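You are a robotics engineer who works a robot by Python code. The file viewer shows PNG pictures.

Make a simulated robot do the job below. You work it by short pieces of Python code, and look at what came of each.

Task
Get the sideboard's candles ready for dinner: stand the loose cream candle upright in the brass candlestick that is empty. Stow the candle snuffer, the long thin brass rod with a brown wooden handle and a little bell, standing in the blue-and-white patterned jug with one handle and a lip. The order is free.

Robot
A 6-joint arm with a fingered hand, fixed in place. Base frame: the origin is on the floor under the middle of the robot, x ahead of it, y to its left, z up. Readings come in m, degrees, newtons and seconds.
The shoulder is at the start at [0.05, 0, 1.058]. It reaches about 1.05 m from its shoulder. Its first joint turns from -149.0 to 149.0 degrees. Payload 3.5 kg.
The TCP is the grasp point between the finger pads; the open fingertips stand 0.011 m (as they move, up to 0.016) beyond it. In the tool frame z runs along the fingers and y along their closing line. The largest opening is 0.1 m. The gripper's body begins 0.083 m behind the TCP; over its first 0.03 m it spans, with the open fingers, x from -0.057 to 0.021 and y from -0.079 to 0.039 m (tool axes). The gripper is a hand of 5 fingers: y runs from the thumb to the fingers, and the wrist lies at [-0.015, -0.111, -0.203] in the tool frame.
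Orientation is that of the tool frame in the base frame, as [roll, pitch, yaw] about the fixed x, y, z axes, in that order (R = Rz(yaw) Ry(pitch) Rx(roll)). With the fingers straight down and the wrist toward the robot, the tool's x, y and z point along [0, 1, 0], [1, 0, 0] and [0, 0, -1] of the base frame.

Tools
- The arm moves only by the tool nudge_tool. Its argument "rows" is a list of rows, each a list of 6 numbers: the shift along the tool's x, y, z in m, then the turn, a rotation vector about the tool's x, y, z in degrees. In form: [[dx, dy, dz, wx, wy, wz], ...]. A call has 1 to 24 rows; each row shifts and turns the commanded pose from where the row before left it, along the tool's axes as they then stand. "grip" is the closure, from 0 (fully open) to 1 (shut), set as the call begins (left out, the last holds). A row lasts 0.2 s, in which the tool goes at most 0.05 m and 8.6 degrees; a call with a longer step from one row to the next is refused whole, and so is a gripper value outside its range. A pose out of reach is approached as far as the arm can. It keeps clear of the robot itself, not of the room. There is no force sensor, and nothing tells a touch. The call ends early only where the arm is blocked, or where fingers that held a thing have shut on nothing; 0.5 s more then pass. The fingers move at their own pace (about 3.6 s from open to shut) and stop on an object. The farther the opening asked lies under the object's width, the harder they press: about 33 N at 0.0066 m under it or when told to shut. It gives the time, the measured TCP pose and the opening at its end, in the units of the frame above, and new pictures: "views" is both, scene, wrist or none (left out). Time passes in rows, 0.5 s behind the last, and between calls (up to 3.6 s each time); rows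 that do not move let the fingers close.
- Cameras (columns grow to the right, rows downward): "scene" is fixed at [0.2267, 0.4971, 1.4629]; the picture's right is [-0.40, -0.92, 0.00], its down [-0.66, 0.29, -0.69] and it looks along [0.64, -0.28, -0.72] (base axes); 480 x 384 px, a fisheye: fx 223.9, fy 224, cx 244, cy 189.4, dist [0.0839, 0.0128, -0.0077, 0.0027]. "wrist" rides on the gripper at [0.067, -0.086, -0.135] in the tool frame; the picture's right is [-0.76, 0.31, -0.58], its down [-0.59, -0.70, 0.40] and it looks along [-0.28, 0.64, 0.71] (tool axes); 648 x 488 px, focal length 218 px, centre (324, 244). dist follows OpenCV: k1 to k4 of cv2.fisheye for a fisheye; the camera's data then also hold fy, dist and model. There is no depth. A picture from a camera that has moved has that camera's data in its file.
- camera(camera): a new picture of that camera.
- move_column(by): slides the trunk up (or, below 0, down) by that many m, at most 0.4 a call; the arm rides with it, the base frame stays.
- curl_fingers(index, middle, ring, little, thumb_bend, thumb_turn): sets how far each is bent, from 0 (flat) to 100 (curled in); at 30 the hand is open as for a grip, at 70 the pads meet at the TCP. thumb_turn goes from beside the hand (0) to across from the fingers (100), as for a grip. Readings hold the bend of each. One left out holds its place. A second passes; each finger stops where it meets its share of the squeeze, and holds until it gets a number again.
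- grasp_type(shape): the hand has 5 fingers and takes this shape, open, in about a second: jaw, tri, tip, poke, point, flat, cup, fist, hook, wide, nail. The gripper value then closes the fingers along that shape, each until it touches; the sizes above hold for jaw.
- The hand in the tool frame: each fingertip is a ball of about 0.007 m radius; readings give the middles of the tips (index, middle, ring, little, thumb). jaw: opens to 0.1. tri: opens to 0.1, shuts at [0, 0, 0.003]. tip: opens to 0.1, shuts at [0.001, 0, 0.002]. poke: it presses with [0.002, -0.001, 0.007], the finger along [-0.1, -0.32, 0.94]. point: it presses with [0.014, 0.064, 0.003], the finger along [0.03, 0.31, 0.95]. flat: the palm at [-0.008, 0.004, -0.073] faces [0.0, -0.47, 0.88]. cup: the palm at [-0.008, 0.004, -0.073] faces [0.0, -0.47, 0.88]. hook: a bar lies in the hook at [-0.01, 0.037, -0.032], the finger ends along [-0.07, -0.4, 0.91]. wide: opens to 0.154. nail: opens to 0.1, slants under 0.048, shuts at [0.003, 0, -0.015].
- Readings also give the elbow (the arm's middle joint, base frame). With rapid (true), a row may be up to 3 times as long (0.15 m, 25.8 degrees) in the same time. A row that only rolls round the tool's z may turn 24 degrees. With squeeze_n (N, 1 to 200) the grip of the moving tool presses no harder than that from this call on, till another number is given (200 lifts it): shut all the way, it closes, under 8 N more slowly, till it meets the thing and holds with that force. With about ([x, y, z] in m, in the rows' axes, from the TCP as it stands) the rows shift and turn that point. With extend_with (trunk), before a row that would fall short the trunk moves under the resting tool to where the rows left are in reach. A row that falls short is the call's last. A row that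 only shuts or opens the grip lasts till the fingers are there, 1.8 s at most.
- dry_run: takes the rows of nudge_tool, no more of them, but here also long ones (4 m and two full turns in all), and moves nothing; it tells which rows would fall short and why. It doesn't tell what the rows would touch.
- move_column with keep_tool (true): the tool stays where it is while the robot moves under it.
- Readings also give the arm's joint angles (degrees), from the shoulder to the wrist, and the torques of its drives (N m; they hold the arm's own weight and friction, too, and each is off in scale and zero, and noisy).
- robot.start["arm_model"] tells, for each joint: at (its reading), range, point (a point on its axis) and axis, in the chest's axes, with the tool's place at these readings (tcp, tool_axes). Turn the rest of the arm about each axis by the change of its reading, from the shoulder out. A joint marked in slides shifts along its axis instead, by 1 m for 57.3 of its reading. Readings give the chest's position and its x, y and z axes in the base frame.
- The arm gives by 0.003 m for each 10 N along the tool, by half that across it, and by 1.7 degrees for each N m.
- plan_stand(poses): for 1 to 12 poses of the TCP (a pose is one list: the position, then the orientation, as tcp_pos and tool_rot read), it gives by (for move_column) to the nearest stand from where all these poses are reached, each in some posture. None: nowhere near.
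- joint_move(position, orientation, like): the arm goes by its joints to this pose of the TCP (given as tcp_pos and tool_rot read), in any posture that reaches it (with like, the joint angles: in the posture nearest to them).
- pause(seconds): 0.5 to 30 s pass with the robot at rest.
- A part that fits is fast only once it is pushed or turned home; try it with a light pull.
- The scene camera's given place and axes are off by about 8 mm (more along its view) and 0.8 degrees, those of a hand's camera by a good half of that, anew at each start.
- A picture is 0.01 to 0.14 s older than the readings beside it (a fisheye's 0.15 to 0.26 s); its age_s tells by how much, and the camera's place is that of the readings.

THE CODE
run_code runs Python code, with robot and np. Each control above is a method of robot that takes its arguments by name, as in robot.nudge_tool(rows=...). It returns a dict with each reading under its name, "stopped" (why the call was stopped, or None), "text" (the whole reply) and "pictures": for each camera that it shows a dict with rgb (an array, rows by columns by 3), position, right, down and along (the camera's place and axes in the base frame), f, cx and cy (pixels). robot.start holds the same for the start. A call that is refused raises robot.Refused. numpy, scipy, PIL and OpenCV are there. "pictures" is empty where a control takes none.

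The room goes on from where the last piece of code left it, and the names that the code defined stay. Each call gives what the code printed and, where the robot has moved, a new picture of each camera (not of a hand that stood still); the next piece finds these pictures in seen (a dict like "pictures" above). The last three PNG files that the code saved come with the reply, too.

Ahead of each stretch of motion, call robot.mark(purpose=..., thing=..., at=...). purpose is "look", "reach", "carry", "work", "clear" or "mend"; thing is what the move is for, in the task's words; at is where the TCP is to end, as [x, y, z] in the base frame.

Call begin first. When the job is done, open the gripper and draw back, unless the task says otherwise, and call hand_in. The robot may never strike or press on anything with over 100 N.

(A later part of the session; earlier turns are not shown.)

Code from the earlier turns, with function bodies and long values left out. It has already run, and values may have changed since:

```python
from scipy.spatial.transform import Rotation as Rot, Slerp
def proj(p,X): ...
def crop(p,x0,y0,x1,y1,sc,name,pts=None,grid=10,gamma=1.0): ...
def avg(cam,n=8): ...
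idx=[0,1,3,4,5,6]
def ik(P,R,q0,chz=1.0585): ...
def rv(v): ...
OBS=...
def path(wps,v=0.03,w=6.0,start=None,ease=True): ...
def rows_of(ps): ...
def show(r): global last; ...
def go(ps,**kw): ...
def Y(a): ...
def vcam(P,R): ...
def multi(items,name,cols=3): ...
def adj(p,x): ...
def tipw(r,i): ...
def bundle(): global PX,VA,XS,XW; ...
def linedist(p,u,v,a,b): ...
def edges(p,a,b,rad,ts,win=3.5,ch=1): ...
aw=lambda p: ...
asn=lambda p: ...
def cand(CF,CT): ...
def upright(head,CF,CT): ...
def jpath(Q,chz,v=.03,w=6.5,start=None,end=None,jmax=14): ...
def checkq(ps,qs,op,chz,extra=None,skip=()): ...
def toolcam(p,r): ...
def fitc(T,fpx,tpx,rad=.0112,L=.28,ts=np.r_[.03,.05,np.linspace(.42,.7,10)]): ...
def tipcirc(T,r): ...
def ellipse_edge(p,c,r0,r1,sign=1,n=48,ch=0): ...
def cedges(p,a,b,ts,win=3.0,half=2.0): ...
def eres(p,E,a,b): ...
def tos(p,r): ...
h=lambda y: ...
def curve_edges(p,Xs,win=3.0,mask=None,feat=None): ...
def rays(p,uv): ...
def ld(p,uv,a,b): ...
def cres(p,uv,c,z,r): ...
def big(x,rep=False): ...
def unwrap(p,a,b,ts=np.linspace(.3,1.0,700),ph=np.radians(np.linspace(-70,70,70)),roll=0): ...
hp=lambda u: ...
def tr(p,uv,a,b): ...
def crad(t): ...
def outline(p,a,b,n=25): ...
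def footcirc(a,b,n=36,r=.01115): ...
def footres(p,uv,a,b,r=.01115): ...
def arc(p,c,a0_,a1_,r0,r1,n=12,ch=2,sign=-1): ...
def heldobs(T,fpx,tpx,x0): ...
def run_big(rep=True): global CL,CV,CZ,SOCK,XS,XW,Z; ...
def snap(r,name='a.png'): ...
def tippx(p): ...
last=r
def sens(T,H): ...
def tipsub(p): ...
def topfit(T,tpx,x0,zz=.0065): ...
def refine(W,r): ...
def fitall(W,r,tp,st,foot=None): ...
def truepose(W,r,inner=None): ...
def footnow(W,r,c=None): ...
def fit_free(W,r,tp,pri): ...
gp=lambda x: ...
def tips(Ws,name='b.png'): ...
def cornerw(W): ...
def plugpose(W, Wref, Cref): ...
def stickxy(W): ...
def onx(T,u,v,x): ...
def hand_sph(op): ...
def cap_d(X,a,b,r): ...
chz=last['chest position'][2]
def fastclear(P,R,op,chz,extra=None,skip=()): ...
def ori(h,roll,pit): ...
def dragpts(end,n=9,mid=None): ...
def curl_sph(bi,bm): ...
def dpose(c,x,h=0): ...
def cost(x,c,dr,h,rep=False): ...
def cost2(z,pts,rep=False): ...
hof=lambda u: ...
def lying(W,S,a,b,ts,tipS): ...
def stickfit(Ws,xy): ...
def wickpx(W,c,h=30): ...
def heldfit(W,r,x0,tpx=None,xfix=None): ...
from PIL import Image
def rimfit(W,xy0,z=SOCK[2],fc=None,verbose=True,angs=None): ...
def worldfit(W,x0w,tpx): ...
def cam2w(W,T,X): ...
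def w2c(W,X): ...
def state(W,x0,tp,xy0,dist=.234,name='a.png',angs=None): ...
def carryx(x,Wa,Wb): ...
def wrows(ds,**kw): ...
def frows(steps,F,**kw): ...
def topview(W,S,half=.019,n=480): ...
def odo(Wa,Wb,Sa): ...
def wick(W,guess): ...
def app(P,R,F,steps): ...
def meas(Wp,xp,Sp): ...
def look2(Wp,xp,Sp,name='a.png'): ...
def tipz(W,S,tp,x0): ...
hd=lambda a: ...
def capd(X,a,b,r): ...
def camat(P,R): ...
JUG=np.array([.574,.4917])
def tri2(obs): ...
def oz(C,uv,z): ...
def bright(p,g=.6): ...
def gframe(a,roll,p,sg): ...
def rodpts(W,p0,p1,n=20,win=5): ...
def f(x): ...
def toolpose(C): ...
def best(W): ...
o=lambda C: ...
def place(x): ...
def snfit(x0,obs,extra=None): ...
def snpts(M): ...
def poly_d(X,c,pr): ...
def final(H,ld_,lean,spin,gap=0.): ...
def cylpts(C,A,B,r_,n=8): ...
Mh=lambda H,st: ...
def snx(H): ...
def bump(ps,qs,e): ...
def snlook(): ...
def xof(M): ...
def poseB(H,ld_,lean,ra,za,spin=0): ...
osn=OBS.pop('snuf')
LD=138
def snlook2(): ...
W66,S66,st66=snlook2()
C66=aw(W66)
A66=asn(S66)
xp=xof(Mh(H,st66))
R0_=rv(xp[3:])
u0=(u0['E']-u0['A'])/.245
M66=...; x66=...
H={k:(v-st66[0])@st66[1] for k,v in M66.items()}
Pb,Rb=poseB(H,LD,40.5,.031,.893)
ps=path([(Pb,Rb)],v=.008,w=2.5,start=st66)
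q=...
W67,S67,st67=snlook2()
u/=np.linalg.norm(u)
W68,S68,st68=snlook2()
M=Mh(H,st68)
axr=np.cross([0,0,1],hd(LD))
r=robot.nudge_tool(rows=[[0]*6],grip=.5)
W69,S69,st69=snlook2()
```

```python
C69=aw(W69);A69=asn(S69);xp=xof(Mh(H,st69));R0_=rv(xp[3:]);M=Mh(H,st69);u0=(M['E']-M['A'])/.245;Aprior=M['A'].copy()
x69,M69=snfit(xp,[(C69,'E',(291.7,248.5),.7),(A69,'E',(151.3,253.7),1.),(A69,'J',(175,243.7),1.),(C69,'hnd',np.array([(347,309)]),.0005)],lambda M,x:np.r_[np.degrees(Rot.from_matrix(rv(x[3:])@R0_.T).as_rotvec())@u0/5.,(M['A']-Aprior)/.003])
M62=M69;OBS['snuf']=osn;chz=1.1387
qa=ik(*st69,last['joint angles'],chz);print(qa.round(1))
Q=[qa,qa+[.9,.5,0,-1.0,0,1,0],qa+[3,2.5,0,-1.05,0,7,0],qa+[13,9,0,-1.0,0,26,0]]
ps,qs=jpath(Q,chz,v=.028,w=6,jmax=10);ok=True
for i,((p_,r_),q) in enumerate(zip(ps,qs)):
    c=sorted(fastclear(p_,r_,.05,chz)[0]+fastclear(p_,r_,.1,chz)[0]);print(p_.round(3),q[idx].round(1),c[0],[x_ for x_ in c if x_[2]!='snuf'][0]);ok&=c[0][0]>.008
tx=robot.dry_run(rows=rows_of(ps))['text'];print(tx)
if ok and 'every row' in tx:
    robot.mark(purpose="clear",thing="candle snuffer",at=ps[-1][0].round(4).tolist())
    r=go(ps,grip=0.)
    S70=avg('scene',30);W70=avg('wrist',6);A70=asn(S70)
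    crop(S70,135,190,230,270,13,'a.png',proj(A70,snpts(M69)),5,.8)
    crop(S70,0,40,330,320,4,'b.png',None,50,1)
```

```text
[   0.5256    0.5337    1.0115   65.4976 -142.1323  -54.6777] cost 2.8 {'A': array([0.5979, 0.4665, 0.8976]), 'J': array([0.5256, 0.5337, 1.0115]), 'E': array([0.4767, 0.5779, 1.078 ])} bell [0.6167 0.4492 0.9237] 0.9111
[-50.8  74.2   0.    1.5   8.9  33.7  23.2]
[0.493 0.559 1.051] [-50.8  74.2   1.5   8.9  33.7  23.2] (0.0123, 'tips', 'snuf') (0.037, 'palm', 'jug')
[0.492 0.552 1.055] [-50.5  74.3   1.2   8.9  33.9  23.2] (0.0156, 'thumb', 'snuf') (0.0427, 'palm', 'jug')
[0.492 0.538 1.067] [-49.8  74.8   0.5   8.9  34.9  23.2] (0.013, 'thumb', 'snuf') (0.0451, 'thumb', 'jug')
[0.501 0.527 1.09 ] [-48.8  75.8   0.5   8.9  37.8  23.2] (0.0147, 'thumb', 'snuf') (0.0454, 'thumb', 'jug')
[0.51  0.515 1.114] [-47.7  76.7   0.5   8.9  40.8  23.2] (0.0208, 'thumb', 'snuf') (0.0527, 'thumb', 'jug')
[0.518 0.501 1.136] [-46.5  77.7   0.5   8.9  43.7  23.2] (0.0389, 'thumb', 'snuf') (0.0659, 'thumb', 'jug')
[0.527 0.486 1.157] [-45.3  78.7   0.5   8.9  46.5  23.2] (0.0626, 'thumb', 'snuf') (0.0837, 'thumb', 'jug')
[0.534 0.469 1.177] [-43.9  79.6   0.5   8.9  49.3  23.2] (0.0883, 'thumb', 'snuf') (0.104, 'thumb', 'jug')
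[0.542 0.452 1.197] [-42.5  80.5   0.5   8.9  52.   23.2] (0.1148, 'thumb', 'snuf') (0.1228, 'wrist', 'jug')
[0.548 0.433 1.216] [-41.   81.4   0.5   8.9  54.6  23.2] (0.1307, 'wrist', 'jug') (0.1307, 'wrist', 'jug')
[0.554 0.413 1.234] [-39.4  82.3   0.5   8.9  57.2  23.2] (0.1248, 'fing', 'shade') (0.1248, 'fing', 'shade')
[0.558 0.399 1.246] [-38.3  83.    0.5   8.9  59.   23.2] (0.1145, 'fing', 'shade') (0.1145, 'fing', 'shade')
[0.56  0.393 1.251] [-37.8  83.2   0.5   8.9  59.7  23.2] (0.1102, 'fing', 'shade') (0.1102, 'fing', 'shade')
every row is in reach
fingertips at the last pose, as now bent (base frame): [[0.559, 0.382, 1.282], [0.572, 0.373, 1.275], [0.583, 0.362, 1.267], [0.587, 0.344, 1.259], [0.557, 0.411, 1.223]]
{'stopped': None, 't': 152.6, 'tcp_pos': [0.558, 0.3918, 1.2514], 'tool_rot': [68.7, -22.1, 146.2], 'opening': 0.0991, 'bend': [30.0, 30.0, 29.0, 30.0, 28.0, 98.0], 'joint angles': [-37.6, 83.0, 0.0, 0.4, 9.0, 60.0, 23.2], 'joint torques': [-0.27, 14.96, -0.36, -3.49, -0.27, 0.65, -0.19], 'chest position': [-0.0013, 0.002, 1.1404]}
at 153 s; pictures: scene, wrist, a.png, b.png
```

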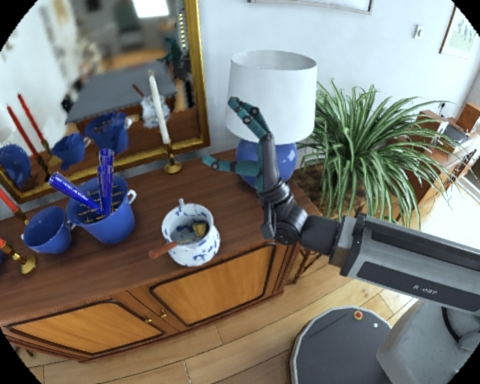

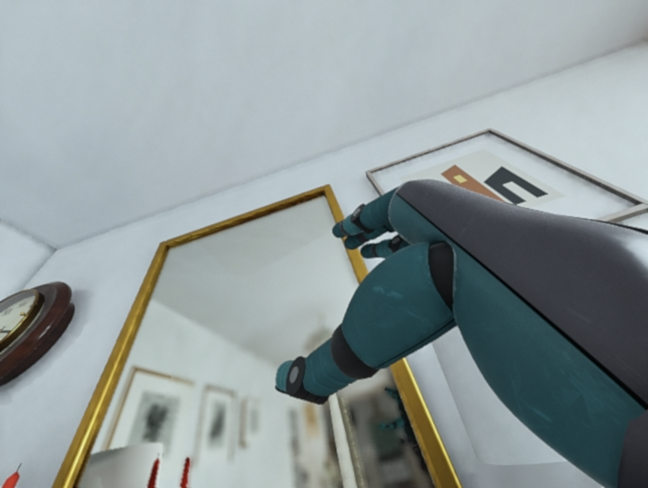

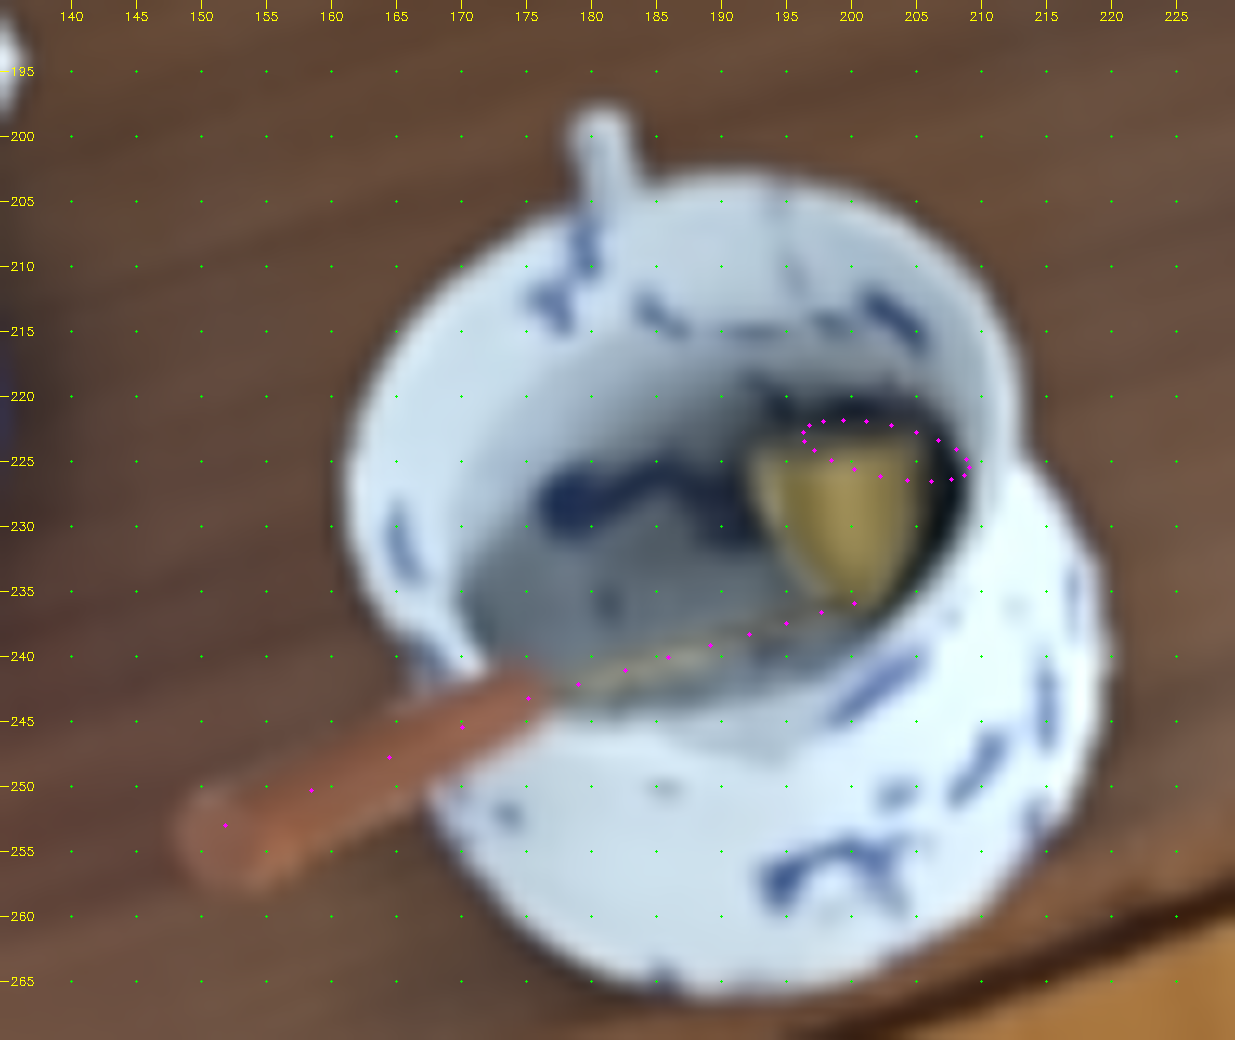

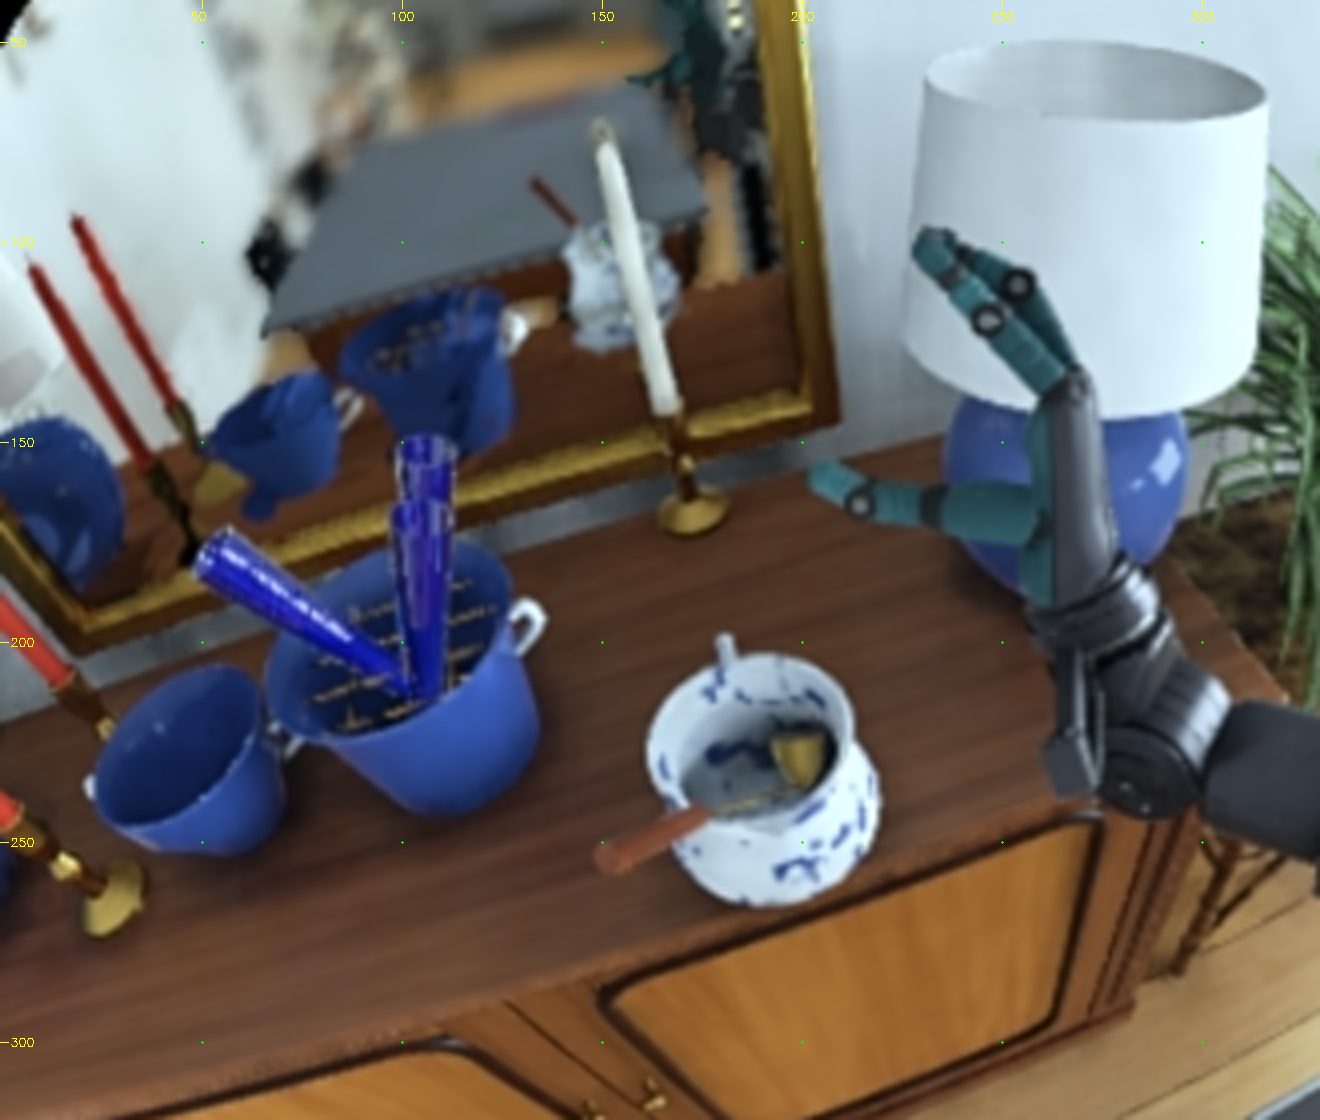

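```python
r=robot.pause(seconds=3);show(r)
S71=avg('scene',30)
d=np.abs(S71['rgb']-S70['rgb']).max(2);print('snuffer change',d[215:262,145:212].max(),'candle change',d[65:175,142:185].max())
u=M69['E']-M69['A'];print('lean',np.degrees(np.arctan2(np.hypot(*u[:2]),u[2])))
S0=robot.start['pictures']['scene']['rgb']
im=np.hstack([S0[40:320,0:340],np.clip(S71['rgb'],0,255).astype(np.uint8)[40:320,0:340]])
Image.fromarray(im.astype(np.uint8)).resize((1496,616),Image.LANCZOS).save('a.png')
multi([(S69,178,235,32),(S70,178,235,32),(S71,178,235,32)],'b.png')
```

```text
{'stopped': None, 't': 155.6, 'tcp_pos': [0.5582, 0.3913, 1.2514], 'tool_rot': [68.7, -22.1, 146.3], 'opening': 0.0991, 'bend': [30.0, 30.0, 29.0, 30.0, 28.0, 98.0], 'joint angles': [-37.6, 83.0, 0.0, 0.4, 8.9, 60.0, 23.3], 'joint torques': [-0.45, 14.28, -0.44, -3.24, -0.28, 0.73, -0.24], 'chest position': [-0.0013, 0.0019, 1.1404]}
snuffer change 4.800003 candle change 13.333336
lean 42.3633111652273
at 156 s; pictures: scene, wrist, a.png, b.png
```

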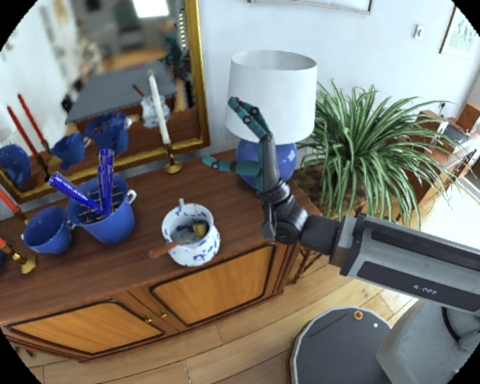

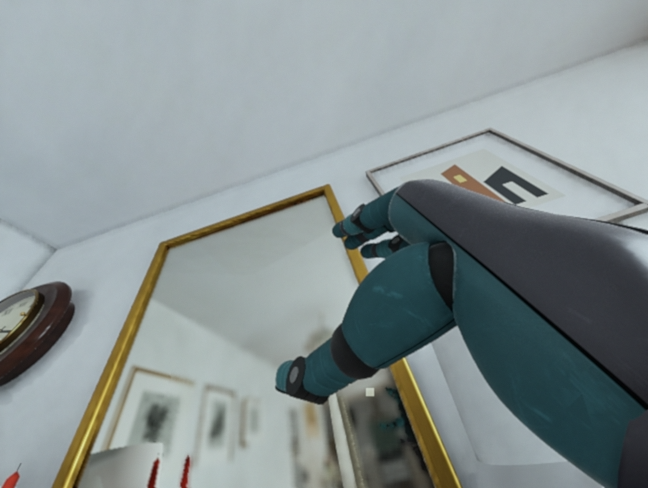

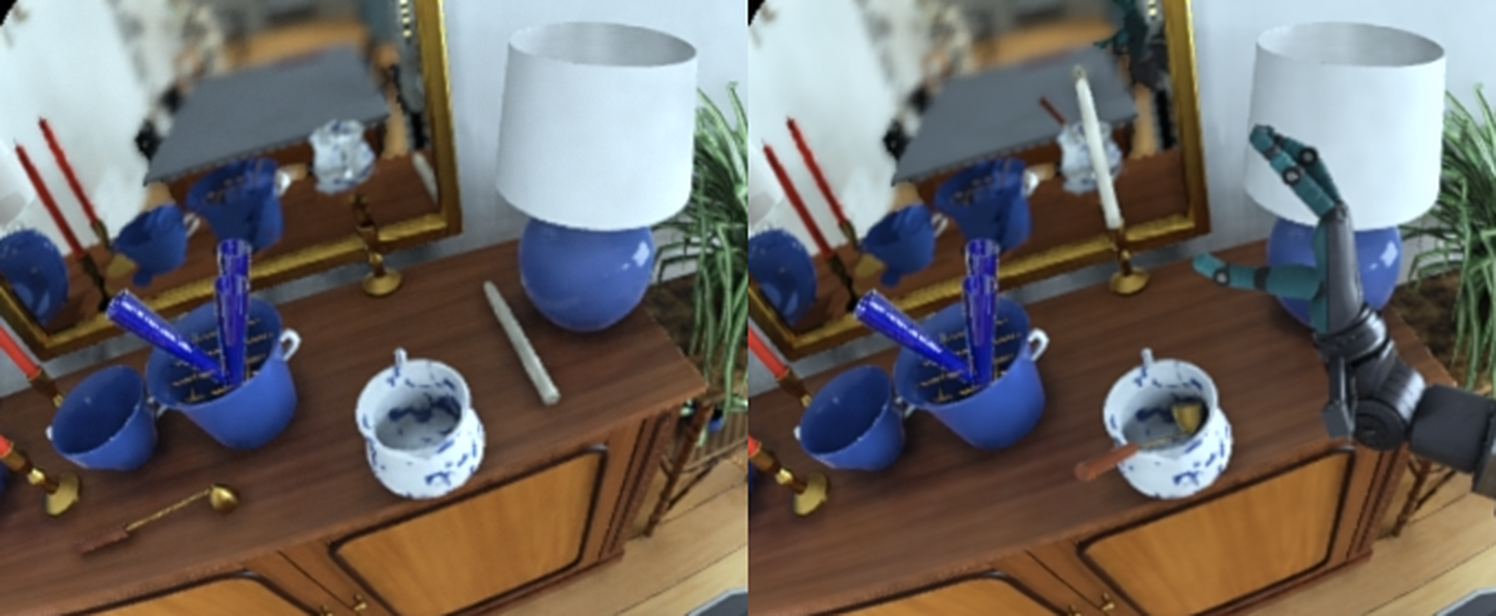

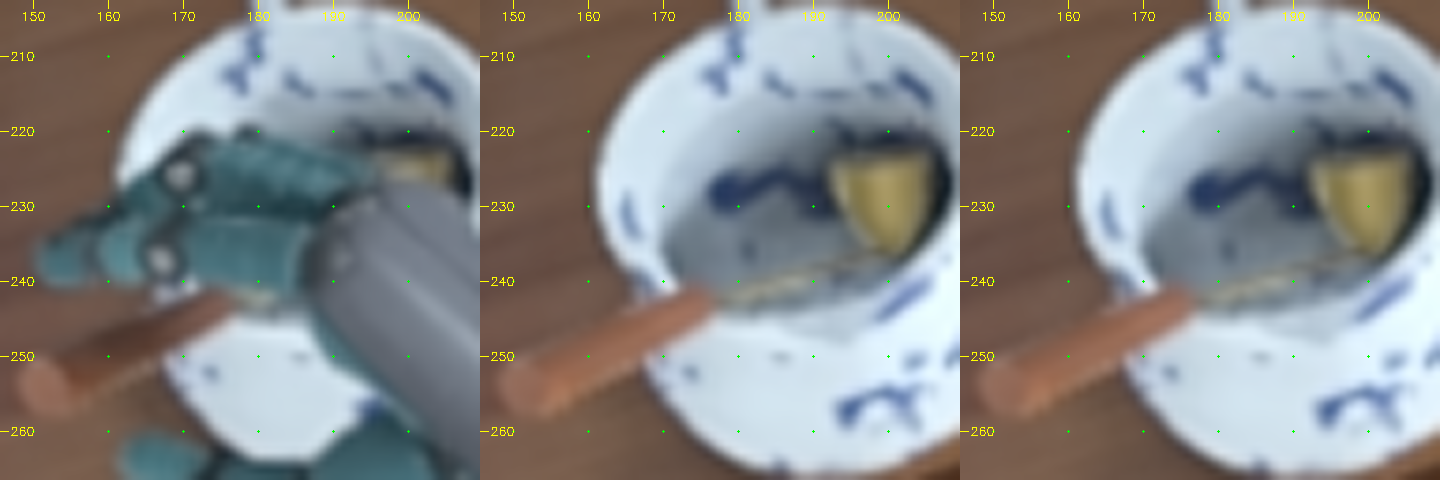

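Request:
hand_in()

```text
Handed in.
```

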